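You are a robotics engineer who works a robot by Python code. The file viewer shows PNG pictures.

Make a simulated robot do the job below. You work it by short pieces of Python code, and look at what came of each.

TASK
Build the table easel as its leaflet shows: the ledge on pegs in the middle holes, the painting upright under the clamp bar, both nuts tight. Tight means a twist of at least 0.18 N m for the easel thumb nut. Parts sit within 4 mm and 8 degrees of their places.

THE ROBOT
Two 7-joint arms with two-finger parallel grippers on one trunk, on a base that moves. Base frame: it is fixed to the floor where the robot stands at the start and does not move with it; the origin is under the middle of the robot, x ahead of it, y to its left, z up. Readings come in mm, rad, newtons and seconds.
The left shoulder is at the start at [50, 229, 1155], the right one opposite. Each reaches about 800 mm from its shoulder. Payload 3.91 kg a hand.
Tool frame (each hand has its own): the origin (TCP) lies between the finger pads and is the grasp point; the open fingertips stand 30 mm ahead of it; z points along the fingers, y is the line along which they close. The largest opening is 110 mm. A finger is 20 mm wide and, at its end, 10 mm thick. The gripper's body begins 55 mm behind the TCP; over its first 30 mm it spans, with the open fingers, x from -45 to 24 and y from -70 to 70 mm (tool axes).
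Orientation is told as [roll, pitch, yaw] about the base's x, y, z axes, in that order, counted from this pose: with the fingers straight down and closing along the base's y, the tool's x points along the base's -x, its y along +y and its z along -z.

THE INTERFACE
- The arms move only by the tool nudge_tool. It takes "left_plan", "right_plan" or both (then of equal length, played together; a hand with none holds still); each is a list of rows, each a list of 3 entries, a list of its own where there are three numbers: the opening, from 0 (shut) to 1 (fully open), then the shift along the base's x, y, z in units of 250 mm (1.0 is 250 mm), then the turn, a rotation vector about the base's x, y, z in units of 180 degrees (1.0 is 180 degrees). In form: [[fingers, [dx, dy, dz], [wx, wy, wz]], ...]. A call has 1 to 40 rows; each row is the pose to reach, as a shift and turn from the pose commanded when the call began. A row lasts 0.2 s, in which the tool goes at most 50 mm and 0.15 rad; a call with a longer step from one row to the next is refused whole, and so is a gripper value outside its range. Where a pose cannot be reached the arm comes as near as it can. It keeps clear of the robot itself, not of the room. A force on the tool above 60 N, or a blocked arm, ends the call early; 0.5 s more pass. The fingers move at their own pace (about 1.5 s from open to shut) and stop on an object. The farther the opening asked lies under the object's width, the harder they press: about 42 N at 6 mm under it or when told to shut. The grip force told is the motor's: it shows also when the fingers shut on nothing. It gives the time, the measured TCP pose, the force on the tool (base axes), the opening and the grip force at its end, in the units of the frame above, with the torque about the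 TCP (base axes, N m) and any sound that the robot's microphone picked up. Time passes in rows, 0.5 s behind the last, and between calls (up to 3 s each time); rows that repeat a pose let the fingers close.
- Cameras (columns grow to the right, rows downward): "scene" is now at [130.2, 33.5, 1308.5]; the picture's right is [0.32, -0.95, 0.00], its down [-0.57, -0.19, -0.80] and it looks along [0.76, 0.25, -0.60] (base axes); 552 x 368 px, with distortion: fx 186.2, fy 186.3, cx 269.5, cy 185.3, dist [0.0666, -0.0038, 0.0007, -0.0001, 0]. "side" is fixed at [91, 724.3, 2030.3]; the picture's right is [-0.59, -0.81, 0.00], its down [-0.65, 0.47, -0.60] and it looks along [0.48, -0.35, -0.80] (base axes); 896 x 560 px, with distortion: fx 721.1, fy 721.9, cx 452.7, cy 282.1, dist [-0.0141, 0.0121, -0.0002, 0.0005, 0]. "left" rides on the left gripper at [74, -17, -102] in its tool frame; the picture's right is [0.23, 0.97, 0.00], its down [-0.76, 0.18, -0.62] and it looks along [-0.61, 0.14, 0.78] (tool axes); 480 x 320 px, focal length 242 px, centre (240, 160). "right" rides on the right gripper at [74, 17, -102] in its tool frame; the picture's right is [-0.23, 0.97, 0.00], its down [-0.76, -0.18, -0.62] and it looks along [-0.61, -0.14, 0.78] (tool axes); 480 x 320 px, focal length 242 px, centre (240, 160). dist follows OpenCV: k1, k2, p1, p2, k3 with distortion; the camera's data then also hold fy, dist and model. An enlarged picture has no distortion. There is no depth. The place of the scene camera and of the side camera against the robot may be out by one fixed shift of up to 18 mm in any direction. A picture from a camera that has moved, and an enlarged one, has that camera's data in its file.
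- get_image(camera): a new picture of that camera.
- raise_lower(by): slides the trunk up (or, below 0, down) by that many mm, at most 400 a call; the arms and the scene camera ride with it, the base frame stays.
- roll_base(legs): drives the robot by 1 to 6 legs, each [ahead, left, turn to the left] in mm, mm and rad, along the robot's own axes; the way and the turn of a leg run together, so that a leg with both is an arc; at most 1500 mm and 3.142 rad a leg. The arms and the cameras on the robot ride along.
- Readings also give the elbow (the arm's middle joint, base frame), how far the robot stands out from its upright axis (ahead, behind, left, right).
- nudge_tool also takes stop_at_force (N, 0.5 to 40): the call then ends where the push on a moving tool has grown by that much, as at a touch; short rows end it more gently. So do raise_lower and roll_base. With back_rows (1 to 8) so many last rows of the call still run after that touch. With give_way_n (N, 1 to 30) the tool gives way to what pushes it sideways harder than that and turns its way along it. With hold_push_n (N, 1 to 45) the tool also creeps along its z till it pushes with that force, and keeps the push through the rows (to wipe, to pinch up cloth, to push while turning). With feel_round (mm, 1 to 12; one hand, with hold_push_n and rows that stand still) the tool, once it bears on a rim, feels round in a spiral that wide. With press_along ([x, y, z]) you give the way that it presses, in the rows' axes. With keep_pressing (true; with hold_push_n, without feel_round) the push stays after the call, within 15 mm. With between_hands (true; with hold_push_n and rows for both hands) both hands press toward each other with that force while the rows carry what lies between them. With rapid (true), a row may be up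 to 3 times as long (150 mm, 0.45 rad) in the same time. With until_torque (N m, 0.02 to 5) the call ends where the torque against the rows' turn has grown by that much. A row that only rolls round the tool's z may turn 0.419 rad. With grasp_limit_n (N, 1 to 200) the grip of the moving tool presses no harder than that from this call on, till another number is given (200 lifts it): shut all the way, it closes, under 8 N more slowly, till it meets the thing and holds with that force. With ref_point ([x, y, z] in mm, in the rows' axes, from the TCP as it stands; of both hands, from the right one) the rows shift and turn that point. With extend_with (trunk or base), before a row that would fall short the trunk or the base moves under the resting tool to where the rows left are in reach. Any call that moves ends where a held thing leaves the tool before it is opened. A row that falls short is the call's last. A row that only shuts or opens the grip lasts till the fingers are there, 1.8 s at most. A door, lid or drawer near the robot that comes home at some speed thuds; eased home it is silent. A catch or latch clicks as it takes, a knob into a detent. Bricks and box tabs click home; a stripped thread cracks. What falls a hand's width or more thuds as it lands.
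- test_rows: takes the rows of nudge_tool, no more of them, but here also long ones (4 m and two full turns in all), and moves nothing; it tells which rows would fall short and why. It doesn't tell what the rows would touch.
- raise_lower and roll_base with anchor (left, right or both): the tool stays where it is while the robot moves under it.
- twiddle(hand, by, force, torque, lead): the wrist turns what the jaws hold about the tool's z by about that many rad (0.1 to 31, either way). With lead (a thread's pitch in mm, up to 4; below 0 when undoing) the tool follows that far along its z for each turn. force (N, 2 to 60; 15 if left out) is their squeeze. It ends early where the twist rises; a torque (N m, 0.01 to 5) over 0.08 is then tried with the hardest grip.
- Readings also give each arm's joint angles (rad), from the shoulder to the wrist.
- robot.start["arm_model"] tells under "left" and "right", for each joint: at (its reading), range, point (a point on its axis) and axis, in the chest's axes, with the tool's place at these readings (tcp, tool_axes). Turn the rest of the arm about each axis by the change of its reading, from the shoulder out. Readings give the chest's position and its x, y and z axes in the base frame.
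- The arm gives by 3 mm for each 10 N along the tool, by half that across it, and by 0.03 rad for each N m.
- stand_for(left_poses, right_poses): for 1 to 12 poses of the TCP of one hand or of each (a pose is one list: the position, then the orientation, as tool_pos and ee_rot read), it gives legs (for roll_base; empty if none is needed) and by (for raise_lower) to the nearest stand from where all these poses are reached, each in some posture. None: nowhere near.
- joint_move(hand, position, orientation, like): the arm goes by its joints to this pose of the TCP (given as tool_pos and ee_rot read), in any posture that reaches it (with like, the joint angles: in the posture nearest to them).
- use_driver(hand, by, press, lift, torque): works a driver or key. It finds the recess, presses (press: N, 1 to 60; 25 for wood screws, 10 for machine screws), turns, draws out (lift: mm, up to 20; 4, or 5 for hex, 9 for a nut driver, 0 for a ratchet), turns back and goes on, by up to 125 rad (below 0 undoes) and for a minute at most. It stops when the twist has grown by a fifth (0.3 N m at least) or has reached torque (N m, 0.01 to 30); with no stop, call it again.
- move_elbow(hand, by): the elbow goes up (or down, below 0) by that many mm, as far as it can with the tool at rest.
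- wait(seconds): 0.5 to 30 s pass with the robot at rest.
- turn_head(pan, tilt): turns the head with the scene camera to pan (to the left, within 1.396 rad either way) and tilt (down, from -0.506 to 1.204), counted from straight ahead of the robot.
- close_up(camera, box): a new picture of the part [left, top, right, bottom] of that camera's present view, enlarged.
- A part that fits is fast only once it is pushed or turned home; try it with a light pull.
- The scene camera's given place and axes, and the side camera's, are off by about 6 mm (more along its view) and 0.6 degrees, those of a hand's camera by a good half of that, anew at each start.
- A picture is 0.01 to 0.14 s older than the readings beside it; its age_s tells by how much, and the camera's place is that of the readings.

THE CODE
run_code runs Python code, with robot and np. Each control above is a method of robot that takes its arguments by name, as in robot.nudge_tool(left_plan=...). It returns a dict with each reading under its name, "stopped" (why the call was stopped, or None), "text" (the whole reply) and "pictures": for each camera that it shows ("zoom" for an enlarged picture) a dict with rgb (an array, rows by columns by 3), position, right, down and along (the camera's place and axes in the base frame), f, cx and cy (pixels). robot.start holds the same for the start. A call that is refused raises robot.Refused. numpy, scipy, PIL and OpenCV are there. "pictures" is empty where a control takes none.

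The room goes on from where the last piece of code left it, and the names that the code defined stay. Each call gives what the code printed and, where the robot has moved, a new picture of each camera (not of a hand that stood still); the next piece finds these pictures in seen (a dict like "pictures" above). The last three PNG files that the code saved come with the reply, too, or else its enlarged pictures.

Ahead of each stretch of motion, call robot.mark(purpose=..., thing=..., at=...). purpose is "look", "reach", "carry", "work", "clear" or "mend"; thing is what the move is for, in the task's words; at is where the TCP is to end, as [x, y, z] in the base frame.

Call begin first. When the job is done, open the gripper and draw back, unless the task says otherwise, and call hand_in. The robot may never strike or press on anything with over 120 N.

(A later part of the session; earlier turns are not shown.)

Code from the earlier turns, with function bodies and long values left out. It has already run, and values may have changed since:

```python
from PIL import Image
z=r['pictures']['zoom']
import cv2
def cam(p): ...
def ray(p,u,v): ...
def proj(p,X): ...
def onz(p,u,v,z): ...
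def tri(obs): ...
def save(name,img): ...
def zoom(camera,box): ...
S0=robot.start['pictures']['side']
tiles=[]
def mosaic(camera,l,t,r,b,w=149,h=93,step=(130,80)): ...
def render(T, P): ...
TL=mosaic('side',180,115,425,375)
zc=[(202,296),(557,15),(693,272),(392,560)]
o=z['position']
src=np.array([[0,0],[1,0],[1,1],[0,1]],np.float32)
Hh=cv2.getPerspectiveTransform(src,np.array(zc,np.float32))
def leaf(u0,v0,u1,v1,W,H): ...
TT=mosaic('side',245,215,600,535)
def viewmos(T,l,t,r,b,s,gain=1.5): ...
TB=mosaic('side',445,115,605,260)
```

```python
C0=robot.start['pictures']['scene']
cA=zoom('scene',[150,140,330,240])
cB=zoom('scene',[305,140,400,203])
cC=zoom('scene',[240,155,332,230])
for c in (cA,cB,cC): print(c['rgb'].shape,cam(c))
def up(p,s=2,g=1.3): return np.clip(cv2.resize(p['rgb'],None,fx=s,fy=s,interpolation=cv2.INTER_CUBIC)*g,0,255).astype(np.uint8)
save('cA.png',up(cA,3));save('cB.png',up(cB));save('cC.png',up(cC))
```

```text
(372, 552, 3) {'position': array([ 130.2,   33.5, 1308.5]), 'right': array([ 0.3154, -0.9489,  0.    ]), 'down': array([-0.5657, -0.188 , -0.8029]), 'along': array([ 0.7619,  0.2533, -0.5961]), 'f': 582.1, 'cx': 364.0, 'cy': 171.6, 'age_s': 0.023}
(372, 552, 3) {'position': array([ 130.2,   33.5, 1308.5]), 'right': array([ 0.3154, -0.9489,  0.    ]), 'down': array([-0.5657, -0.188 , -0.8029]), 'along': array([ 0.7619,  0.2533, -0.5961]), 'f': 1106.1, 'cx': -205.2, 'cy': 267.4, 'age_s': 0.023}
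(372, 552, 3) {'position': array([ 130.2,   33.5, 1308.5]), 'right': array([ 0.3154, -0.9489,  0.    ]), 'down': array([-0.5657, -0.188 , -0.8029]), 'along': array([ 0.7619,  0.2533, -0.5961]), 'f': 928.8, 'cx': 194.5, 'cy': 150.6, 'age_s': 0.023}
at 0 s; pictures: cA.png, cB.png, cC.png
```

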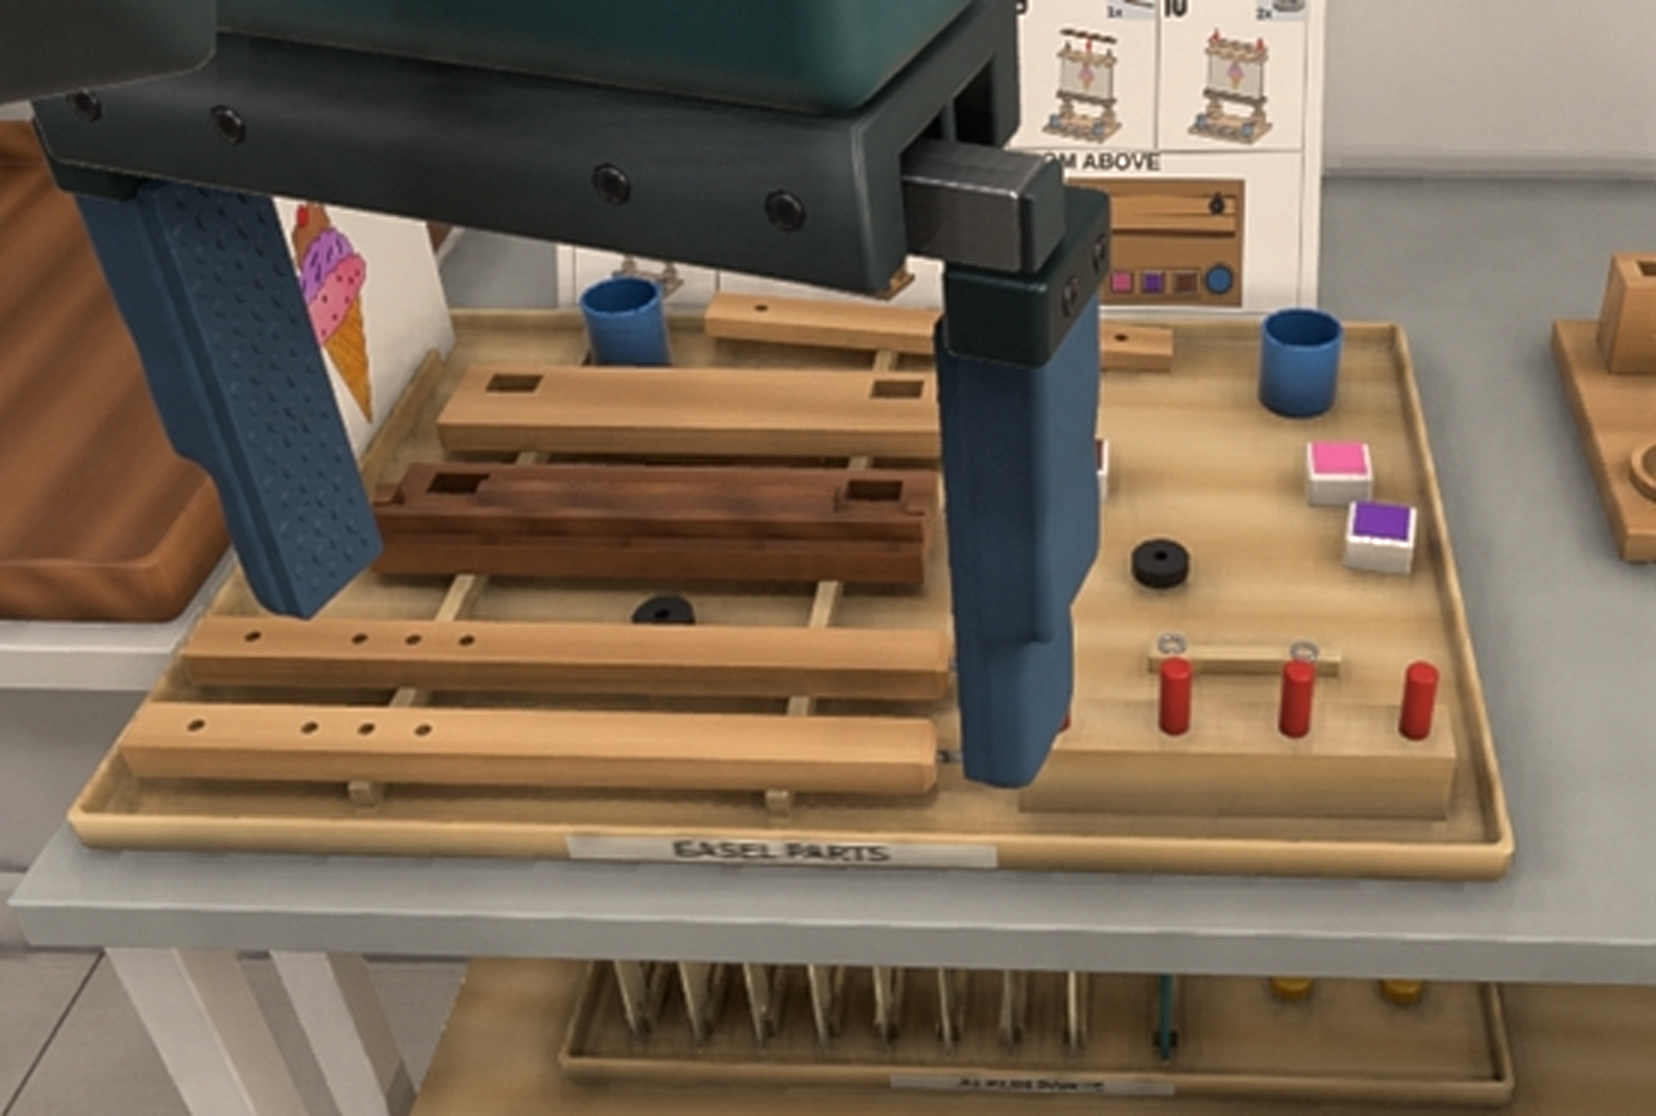

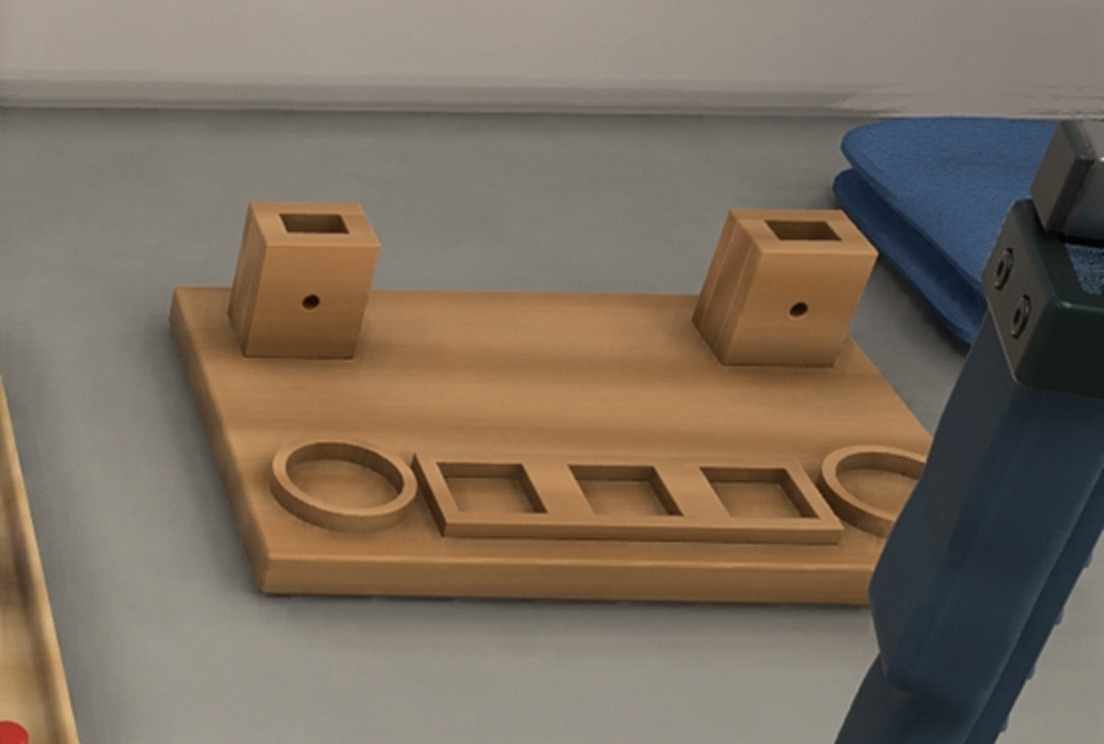

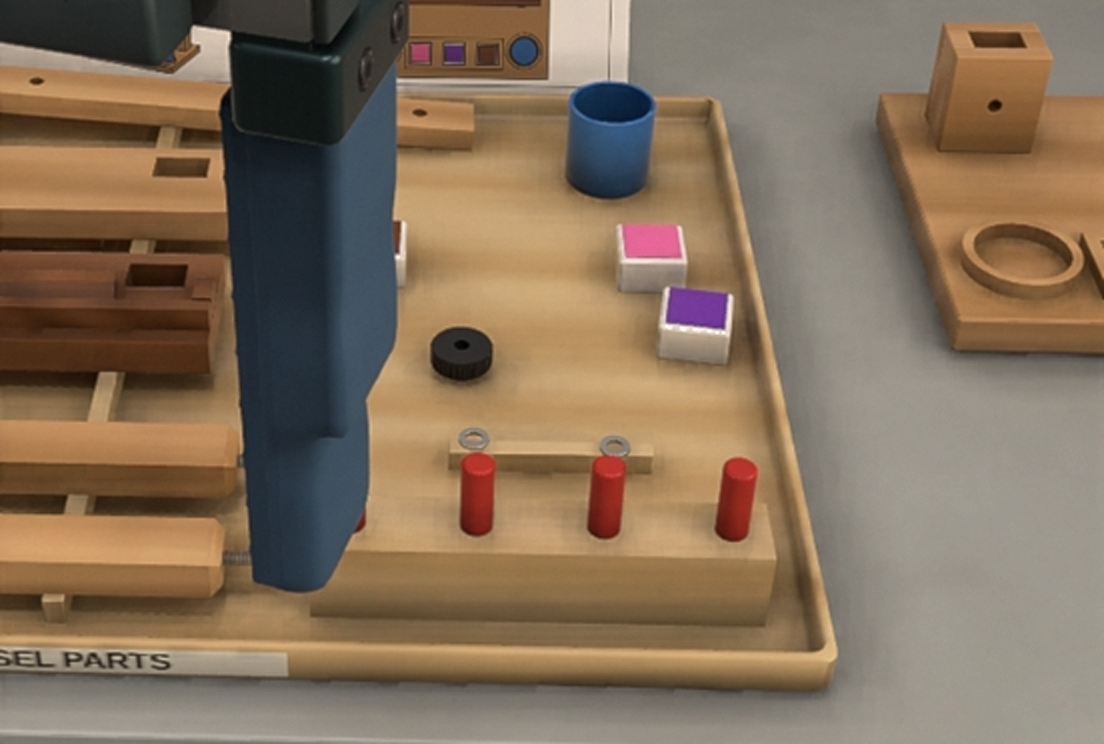

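```python
np.set_printoptions(precision=1,suppress=True,linewidth=160)
def sc(p,s):
    q=cam(p).copy(); q['f']=p['f']*s; q['cx']=(p['cx']+0.5)*s-0.5; q['cy']=(p['cy']+0.5)*s-0.5; return q
def mos(l,t,s):
    return dict(position=S0['position'],right=S0['right'],down=S0['down'],along=S0['along'],f=S0['f']*s,cx=(S0['cx']-l)*s,cy=(S0['cy']-t)*s)
mT=mos(245,215,5); mB=mos(445,115,6); A3=sc(cA,3); B2=sc(cB,2); C2=sc(cC,2)
pts={
'u1h0':[(mT,833,1386),(A3,196,724)],
'u1h1':[(mT,914,1288),(A3,309,727)],
'u1h2':[(mT,954,1240),(A3,366,728)],
'u1h3':[(mT,993,1192),(A3,423,730)],
'u2h0':[(mT,717,1296),(A3,252,636)],
'u2h1':[(mT,799,1201),(A3,360,638)],
'u2h2':[(mT,839,1154),(A3,413,639)],
'u2h3':[(mT,878,1108),(A3,467,640)],
'topL':[(mT,464,587),(A3,762,308)],
'topR':[(mT,775,303),(A3,1121,338)],
'nutR':[(mT,1159,495),(C2,462,345)],
'nutL':[(mT,920,933),(A3,662,613)],
'wL':[(mT,1280,562),(C2,474,438)],
'wR':[(mT,1365,476),(C2,615,446)],
'peg2':[(mT,1444,587),(C2,478,463)],
'peg3':[(mT,1509,509),(C2,609,465)],
'peg4':[(mT,1573,434),(C2,740,468)],
'pink':[(mT,1145,273),(C2,651,240)],
'purple':[(mT,1260,306),(C2,697,307)],
'cupR':[(mT,975,167),(C2,611,101)],
'cupL':[(mT,356,706),(A3,622,295)],
'sockLh':[(mB,258,500),(B2,311,301)],
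'sockRh':[(mB,543,221),(B2,798,309)],
'sockLc':[(mB,225,488),(B2,264,246)],
'sockRc':[(mB,516,204),(B2,757,253)],
'baseFL':[(mB,485,782),(B2,267,558)],
'baseFLb':[(mB,482,808),(B2,262,594)],
'baseBL':[(mB,74,545),(B2,176,289)],
'ringL':[(mB,452,657),(B2,344,477)],
}
for k,v in pts.items():
    X,e=tri(v); print(k,X,np.round(e,1))
```

```text
u1h0 [491.  520.4 839.6] [0.1 0.1]
u1h1 [503.7 478.3 838.9] [0.3 0.3]
u1h2 [510.1 457.  838.8] [0.5 0.5]
u1h3 [516.5 435.7 838.4] [0.4 0.4]
u2h0 [540.6 535.  840.1] [0.2 0.2]
u2h1 [553.6 492.7 839.4] [0.7 0.7]
u2h2 [559.9 471.5 839.4] [0.7 0.7]
u2h3 [566.5 450.4 839.1] [0.9 0.9]
topL [842.  457.3 842.9] [2.6 2.6]
topR [898.2 275.4 826.6] [3.1 3.1]
nutR [728.1 202.1 822.4] [2.9 2.9]
nutL [621.7 394.3 824. ] [1.6 1.6]
wL [675.4 181.2 819.4] [2.8 2.8]
wR [688.3 126.7 819.2] [3.2 3.2]
peg2 [605.  160.6 871. ] [2.8 2.8]
peg3 [618.1 116.8 871. ] [3.2 3.2]
peg4 [630.5  73.  871.2] [3.5 3.5]
pink [818.1 141.1 830.1] [3.8 3.8]
purple [776.6 112.1 828.8] [3.7 3.7]
cupR [889.6 177.7 855.8] [3.6 3.6]
cupL [811.1 520.7 856.3] [2.3 2.3]
sockLh [946.8   4.8 853.2] [4.7 4.7]
sockRh [ 998.8 -177.8  854.1] [5.6 5.6]
sockLc [940.1  26.6 878.2] [4.2 4.2]
sockRc [ 992.5 -155.6  879.2] [5. 5.]
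baseFL [810.2   5.2 822.4] [4.4 4.4]
baseFLb [811.3   4.  805.4] [4.3 4.3]
baseBL [989.7  58.3 825.1] [4.7 4.7]
ringL [857.7 -17.3 831.7] [4.3 4.3]
at 0 s; pictures: none, as the robot has not moved
```

```python
th=np.radians(16.5)
def Rz(a): return np.array([[np.cos(a),-np.sin(a),0],[np.sin(a),np.cos(a),0],[0,0,1]])
RT=Rz(th)
for k,v in pts.items():
    X,e=tri(v); print(k,RT.T@X)
print('table corner',RT.T@onz(mT,855,1600,805), RT.T@onz(mT,1775,485,805),RT.T@onz(A3,10,902,805))
lA=zoom('left',[140,130,260,210]); lB=zoom('left',[240,130,400,230]); rA=zoom('right',[370,60,480,170])
save('lA.png',up(lA,3,1));save('lB.png',up(lB,3,1));save('rA.png',up(rA,3,1))
print(cam(lA),cam(lB),cam(rA))
```

```text
u1h0 [618.6 359.5 839.6]
u1h1 [618.8 315.5 838.9]
u1h2 [618.9 293.3 838.8]
u1h3 [619.  271.1 838.4]
u2h0 [670.3 359.4 840.1]
u2h1 [670.7 315.1 839.4]
u2h2 [670.8 293.1 839.4]
u2h3 [671.1 270.9 839.1]
topL [937.2 199.3 842.9]
topR [939.4   9.  826.6]
nutR [755.5 -13.1 822.4]
nutL [708.1 201.5 824. ]
wL [699.1 -18.1 819.4]
wR [695.9 -73.9 819.2]
peg2 [625.7 -17.9 871. ]
peg3 [625.8 -63.6 871. ]
peg4 [ 625.2 -109.1  871.2]
pink [824.5 -97.1 830.1]
purple [ 776.5 -113.1  828.8]
cupR [903.5 -82.3 855.8]
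cupL [925.6 268.9 856.3]
sockLh [ 909.1 -264.3  853.2]
sockRh [ 907.2 -454.2  854.1]
sockLc [ 908.9 -241.5  878.2]
sockRc [ 907.5 -431.1  879.2]
baseFL [ 778.3 -225.1  822.4]
baseFLb [ 779.  -226.6  805.4]
baseBL [ 965.5 -225.1  825.1]
ringL [ 817.4 -260.2  831.7]
table corner [575.2 402.9 805. ] [ 562.6 -178.3  805. ] [557.6 412.9 805. ]
{'position': array([ 241.1,  142.2, 1252.9]), 'right': array([-0.2,  1. , -0. ]), 'down': array([0.8, 0.2, 0.6]), 'along': array([ 0.6,  0.1, -0.8]), 'f': 969.2, 'cx': 400.0, 'cy': 120.0, 'age_s': 0.032} {'position': array([ 241.1,  142.2, 1252.9]), 'right': array([-0.2,  1. , -0. ]), 'down': array([0.8, 0.2, 0.6]), 'along': array([ 0.6,  0.1, -0.8]), 'f': 726.9, 'cx': 0.0, 'cy': 100.0, 'age_s': 0.032} {'position': array([ 322.4, -105.9, 1223.5]), 'right': array([ 0.2,  1. , -0. ]), 'down': array([ 0.8, -0.2,  0.6]), 'along': array([ 0.6, -0.1, -0.8]), 'f': 704.8, 'cx': -218.2, 'cy': 290.9, 'age_s': 0.026}
at 0 s; pictures: lA.png, lB.png, rA.png
```

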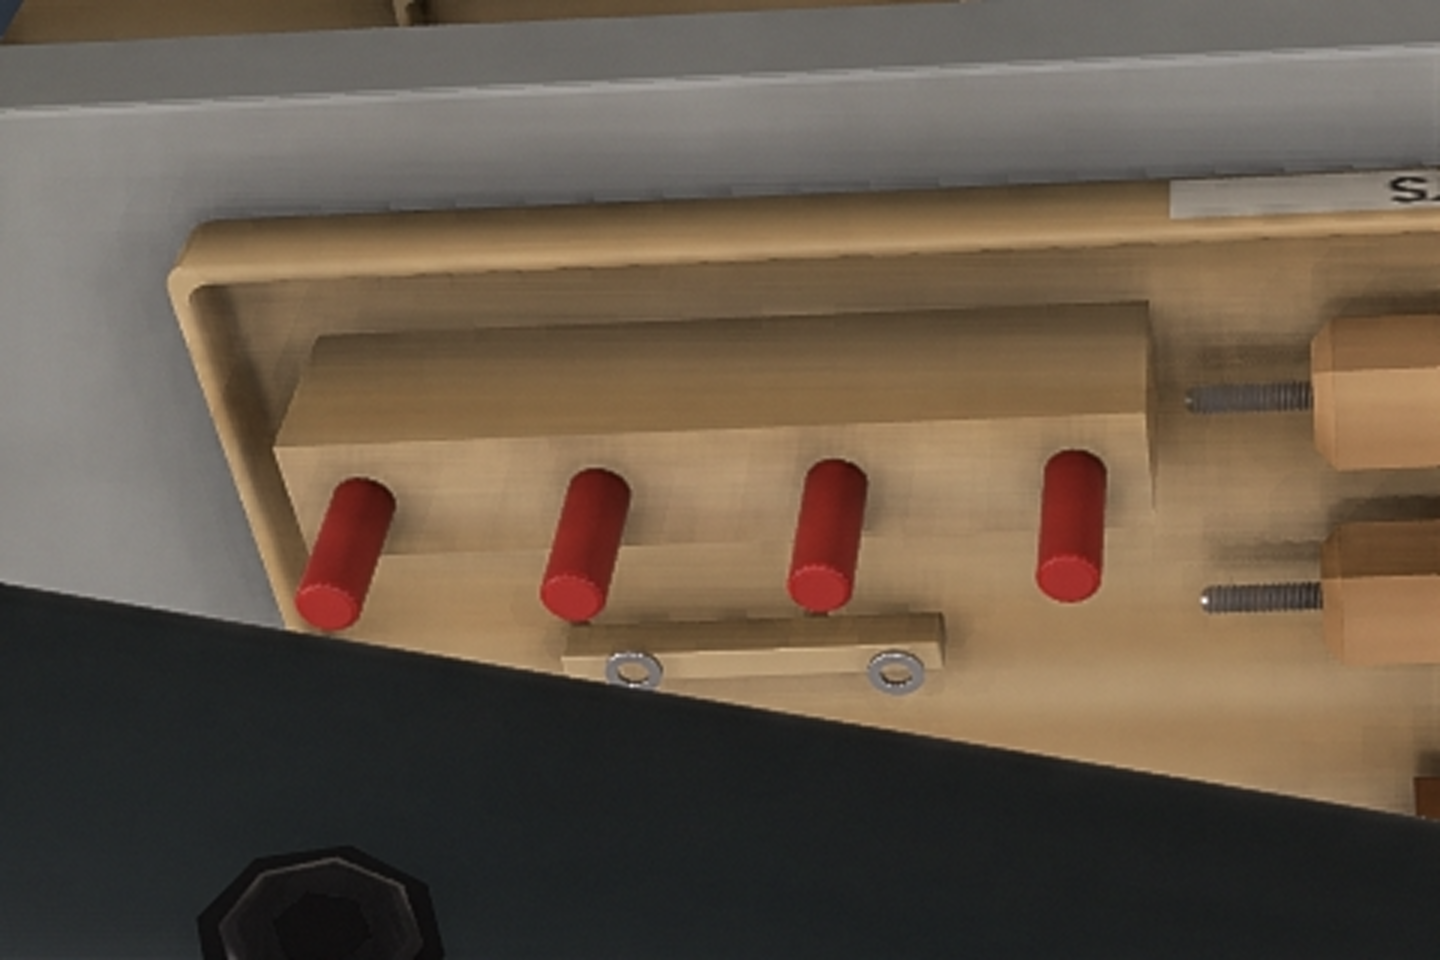

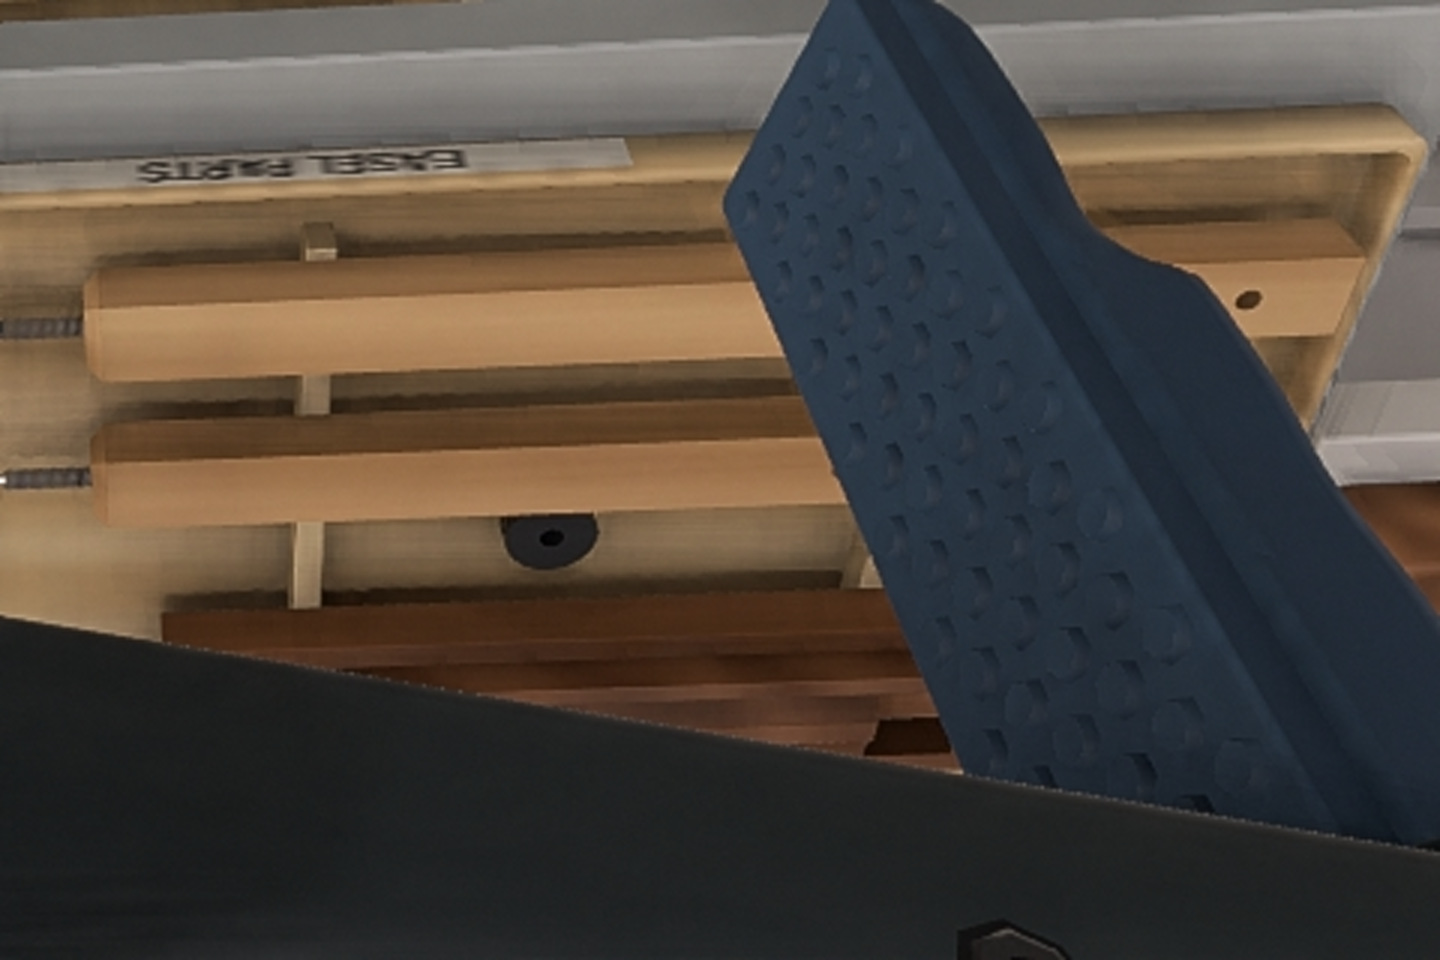

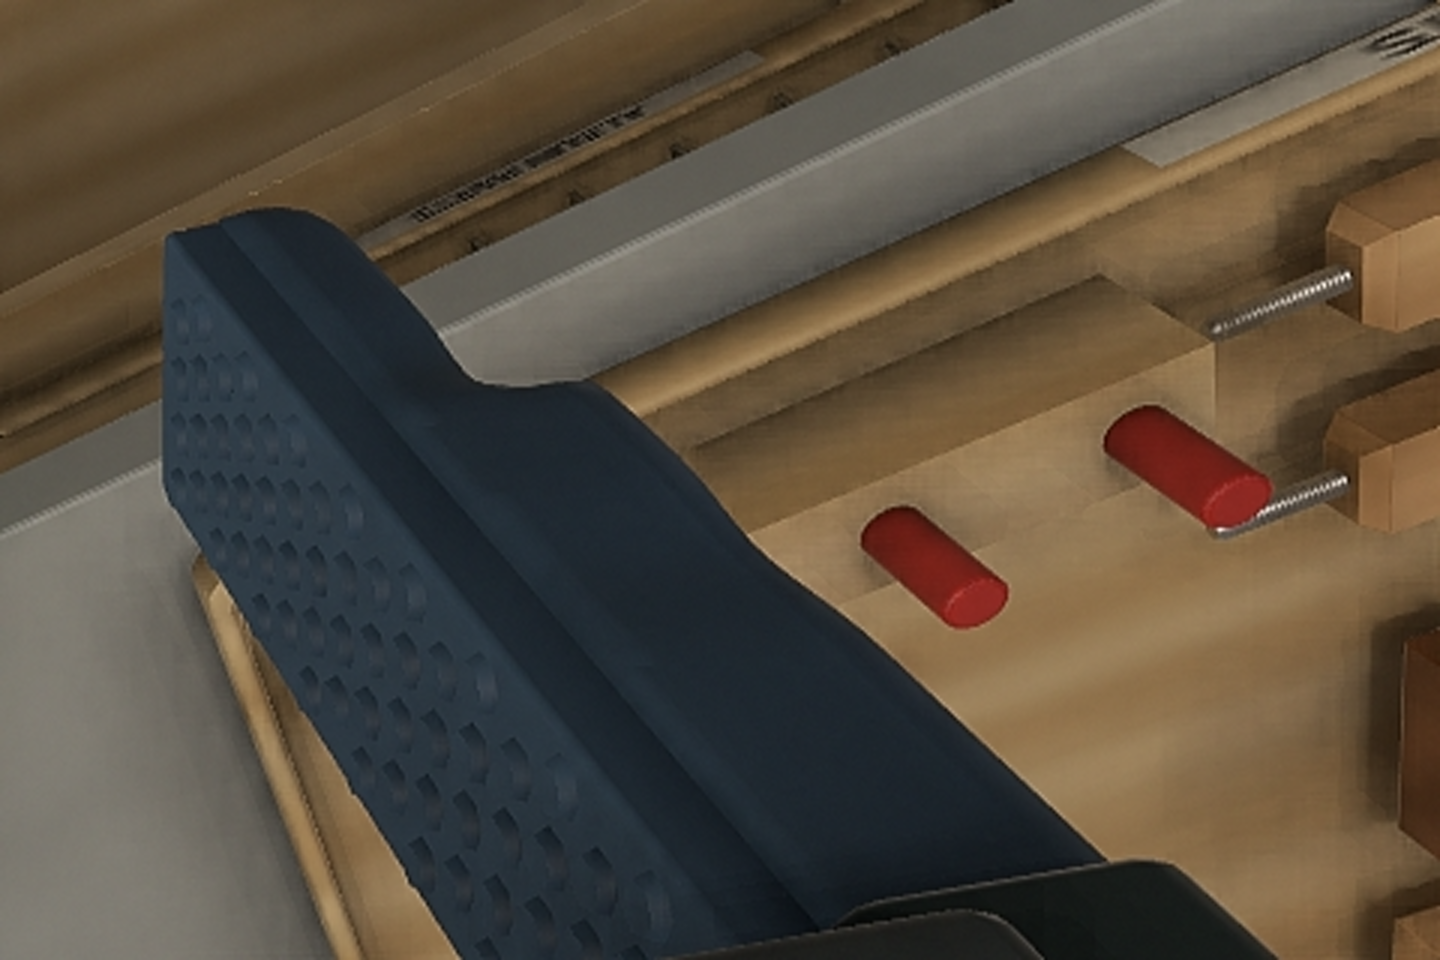

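```python
from scipy.spatial.transform import Rotation as Rot
from scipy.optimize import least_squares
np.set_printoptions(precision=2,suppress=True,linewidth=160)
LA=sc(lA,3);LB=sc(lB,3);RA=sc(rA,3)
for d,n in ((mT,'side'),(mB,'side'),(A3,'scene'),(B2,'scene'),(C2,'scene'),(LA,'left'),(LB,'left'),(RA,'right')): d['name']=n
pts['peg1']=[(mT,1378,666),(LA,1069,578),(RA,1238,501)]
pts['peg2']+=[(LA,820,588),(RA,976,604)]
pts['peg3']+=[(LA,573,598)]
pts['peg4']+=[(LA,328,607)]
pts['wL']+=[(LA,896,672)]
pts['wR']+=[(LA,634,669)]
pts['u1h0']+=[(LB,1249,299)]
pts['nutL']+=[(LB,551,538)]
pts['blkFL']=[(mT,1380,753),(LA,1145,413),(RA,1215,343)]
pts['blkFR']=[(mT,1612,470),(LA,274,447),(C2,776,560)]
pts['blkFRb']=[(LA,316,338),(C2,766,625)]
pts['blkFLb']=[(mT,1375,790),(LA,1148,301),(RA,1101,274)]
for k in ['peg1','peg2','peg3','peg4','wL','wR','u1h0','nutL','blkFL','blkFR']:
    X,e=tri(pts[k]); print(k,RT.T@X,np.round(e,1))
print('base bit',[onz(C0,40,350,zz) for zz in (100,200,300,400)])
# shelf, legs, wall
print('leg foot L',RT.T@onz(C0,207,315,0),'leg foot R',RT.T@onz(C0,412,327,0))
print('wall',RT.T@onz(C0,350,149,805), 'right wall',RT.T@onz(S0,528,53,805),RT.T@onz(S0,735,148,805))
zs=zoom('scene',[150,215,552,368]); save('zs.png',up(zs,3,1))
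print(robot.stand_for(right_poses=[[1000,-180,1200,0,0,th],[950,5,1200,0,0,th]])['text'])
print(robot.stand_for(right_poses=[[1000,-180,1200,0,0,th]])['text'])
```

```text
peg1 [627.3   23.96 864.23] [1.8 2.3 0.7]
peg2 [627.35 -20.62 866.74] [3.2 4.1 1.5 2.5]
peg3 [625.75 -64.71 870.12] [3.5 3.1 1.8]
peg4 [ 625.14 -109.84  870.49] [3.6 3.5 1.3]
wL [699.28 -19.44 817.83] [3.  3.1 2.1]
wR [695.95 -74.94 817.66] [3.1 3.6 1.8]
u1h0 [620.49 357.69 835.78] [1.2 3.7 4.3]
nutL [709.52 199.3  820.8 ] [2.5 3.3 4. ]
blkFL [613.98  38.42 834.08] [2.4 2.6 0.5]
blkFR [ 611.98 -124.49  839.76] [3.3 0.8 3.1]
base bit [array([  94.23, 1165.76,  100.  ]), array([  97.21, 1072.07,  200.  ]), array([100.18, 978.38, 300.  ]), array([103.16, 884.69, 400.  ])]
leg foot L [586.27 383.48   0.  ] leg foot R [ 583.32 -794.8     0.  ]
wall [1195.69 -456.11  805.  ] right wall [1166.85 -810.08  805.  ] [ 549.   -804.37  805.  ]
legs: [[375.0, -75.0, 0.0], [0.0, 0.0, 0.524]]
by: 100.0
legs: [[375.0, -75.0, 0.0], [0.0, 0.0, 0.524]]
by: 100.0
at 0 s; pictures: scene, side, zs.png
```

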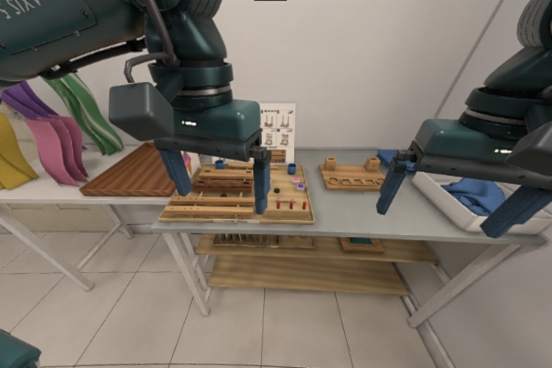

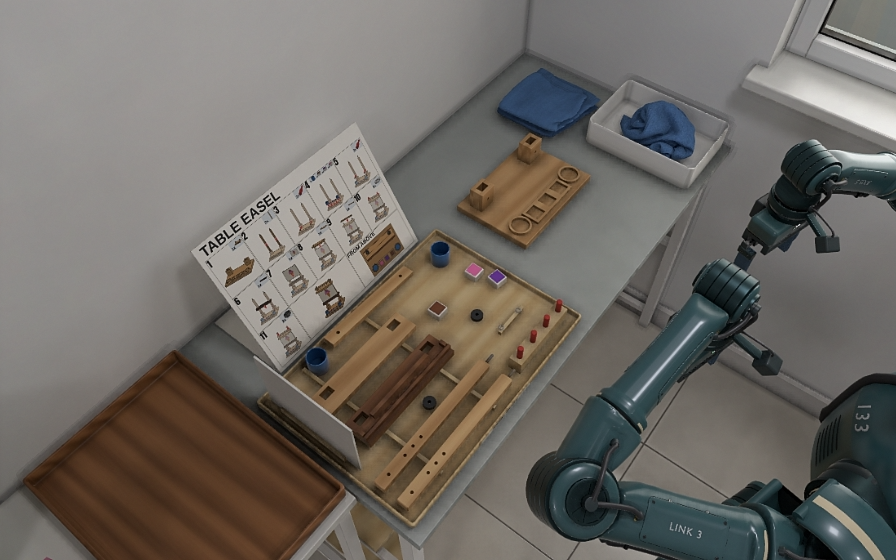

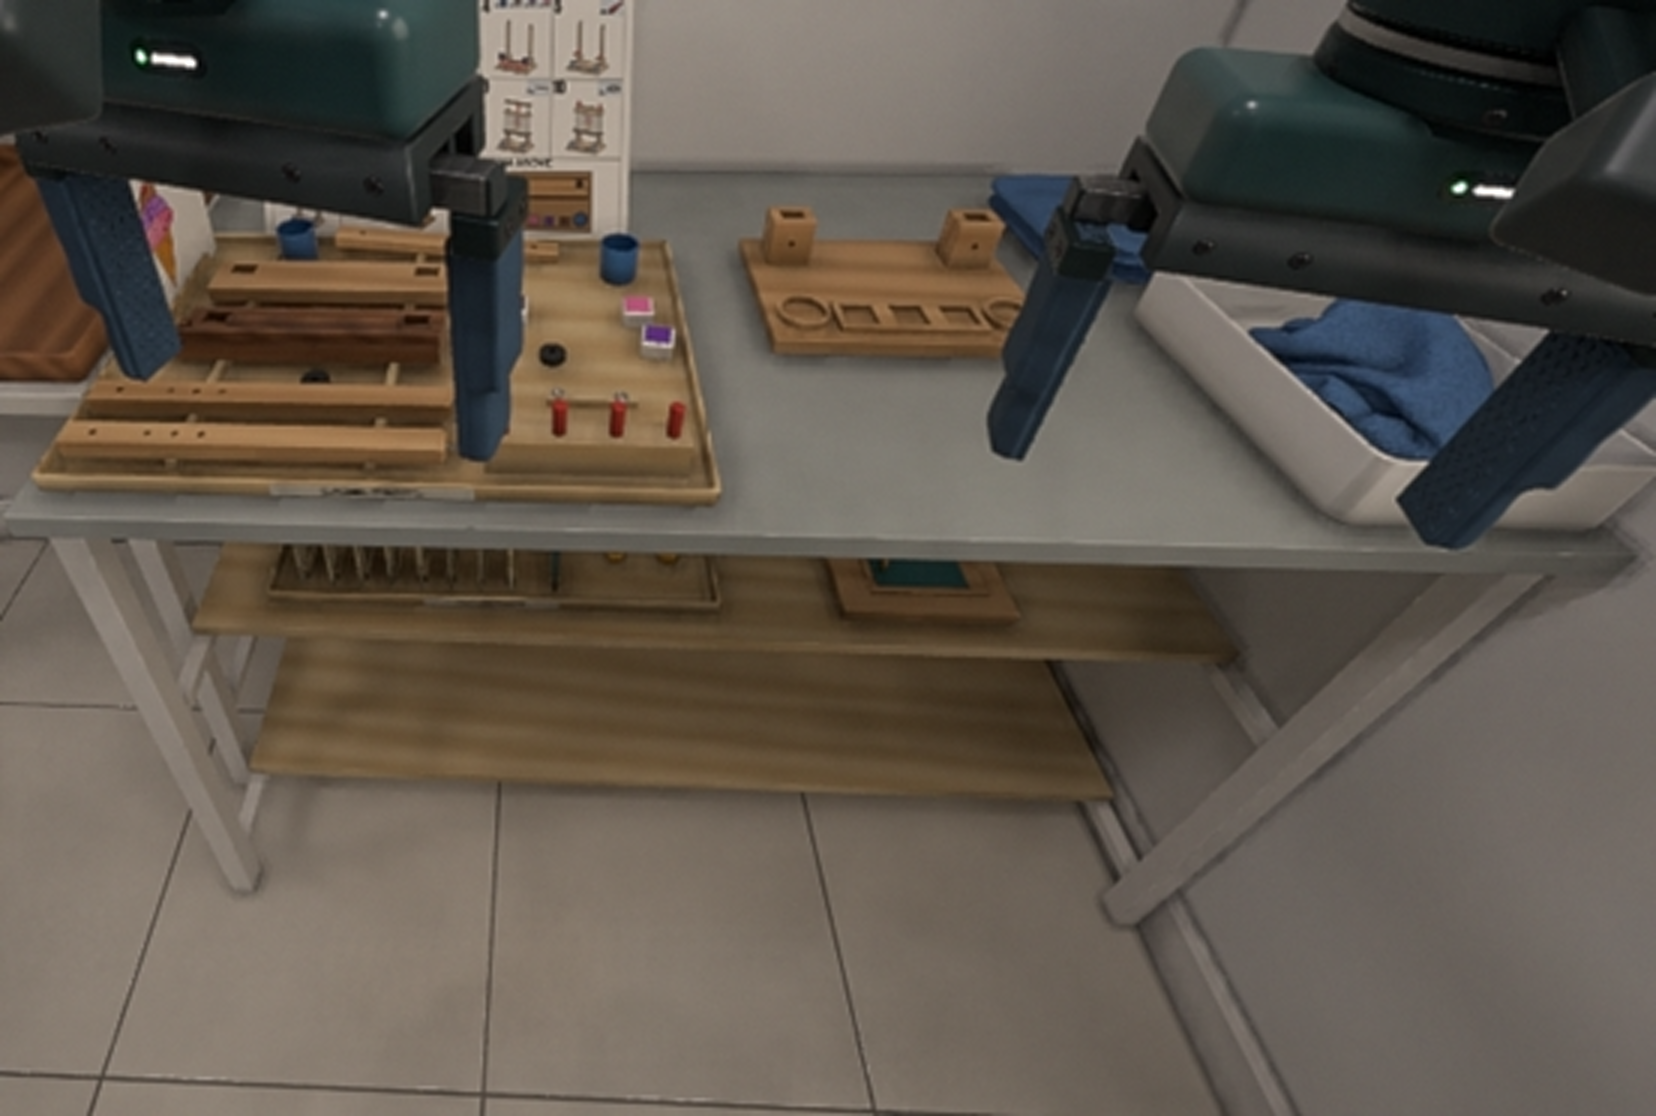

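```python
def Rtool(rpy):
    return Rot.from_euler('xyz',rpy).as_matrix()@np.diag([-1.,1,-1])
st=robot.start
def draw(p,P3,s=2,g=1.3,col=(255,255,0),lines=None):
    im=up(p,s,g); uv=proj(sc(p,s),P3)
    for i,(u,v) in enumerate(uv):
        if abs(u)<1e4 and abs(v)<1e4: cv2.circle(im,(int(round(u)),int(round(v))),3,col,-1)
    return im
def tips(stt,h):
    R=Rtool(stt[h+'_ee_rot']);p=np.array(stt[h+'_tool_pos']);g=stt[h+'_finger_gap']/2
    return np.array([p+R@np.array([x,y,zz]) for x in(-10,10) for y in(-g,g) for zz in (30,0)])
ims=[]
fz={}
for h,boxes in (('left',[[70,70,190,160],[290,110,410,200]]),('right',[[90,110,210,200],[300,70,420,160]])):
    row=[]
    for i,b in enumerate(boxes):
        p=zoom(h,b); fz[h,i]=p; row.append(draw(p,tips(st,h),2,1.8))
    ims.append(np.hstack(row))
save('f1.png',np.vstack(ims))
for h in('left','right'):
    p=st['pictures'][h];R=Rtool(st[h+'_ee_rot'])
    print(h,R.T@(p['position']-st[h+'_tool_pos']),R.T@p['right'],R.T@p['down'],R.T@p['along'])
sA=zoom('scene',[95,40,305,225]); save('f2.png',draw(sA,tips(st,'left'),3))
sB=zoom('side',[720,130,880,290]); save('f3.png',draw(sB,tips(st,'right'),2,1.8))
```

```text
left [  73.62  -16.64 -104.47] [ 0.23  0.97 -0.  ] [-0.76  0.18 -0.62] [-0.61  0.14  0.78]
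right [  74.3   17.  -100.6] [-0.23  0.97  0.  ] [-0.76 -0.18 -0.62] [-0.61 -0.14  0.78]
at 0 s; pictures: f1.png, f2.png, f3.png
```

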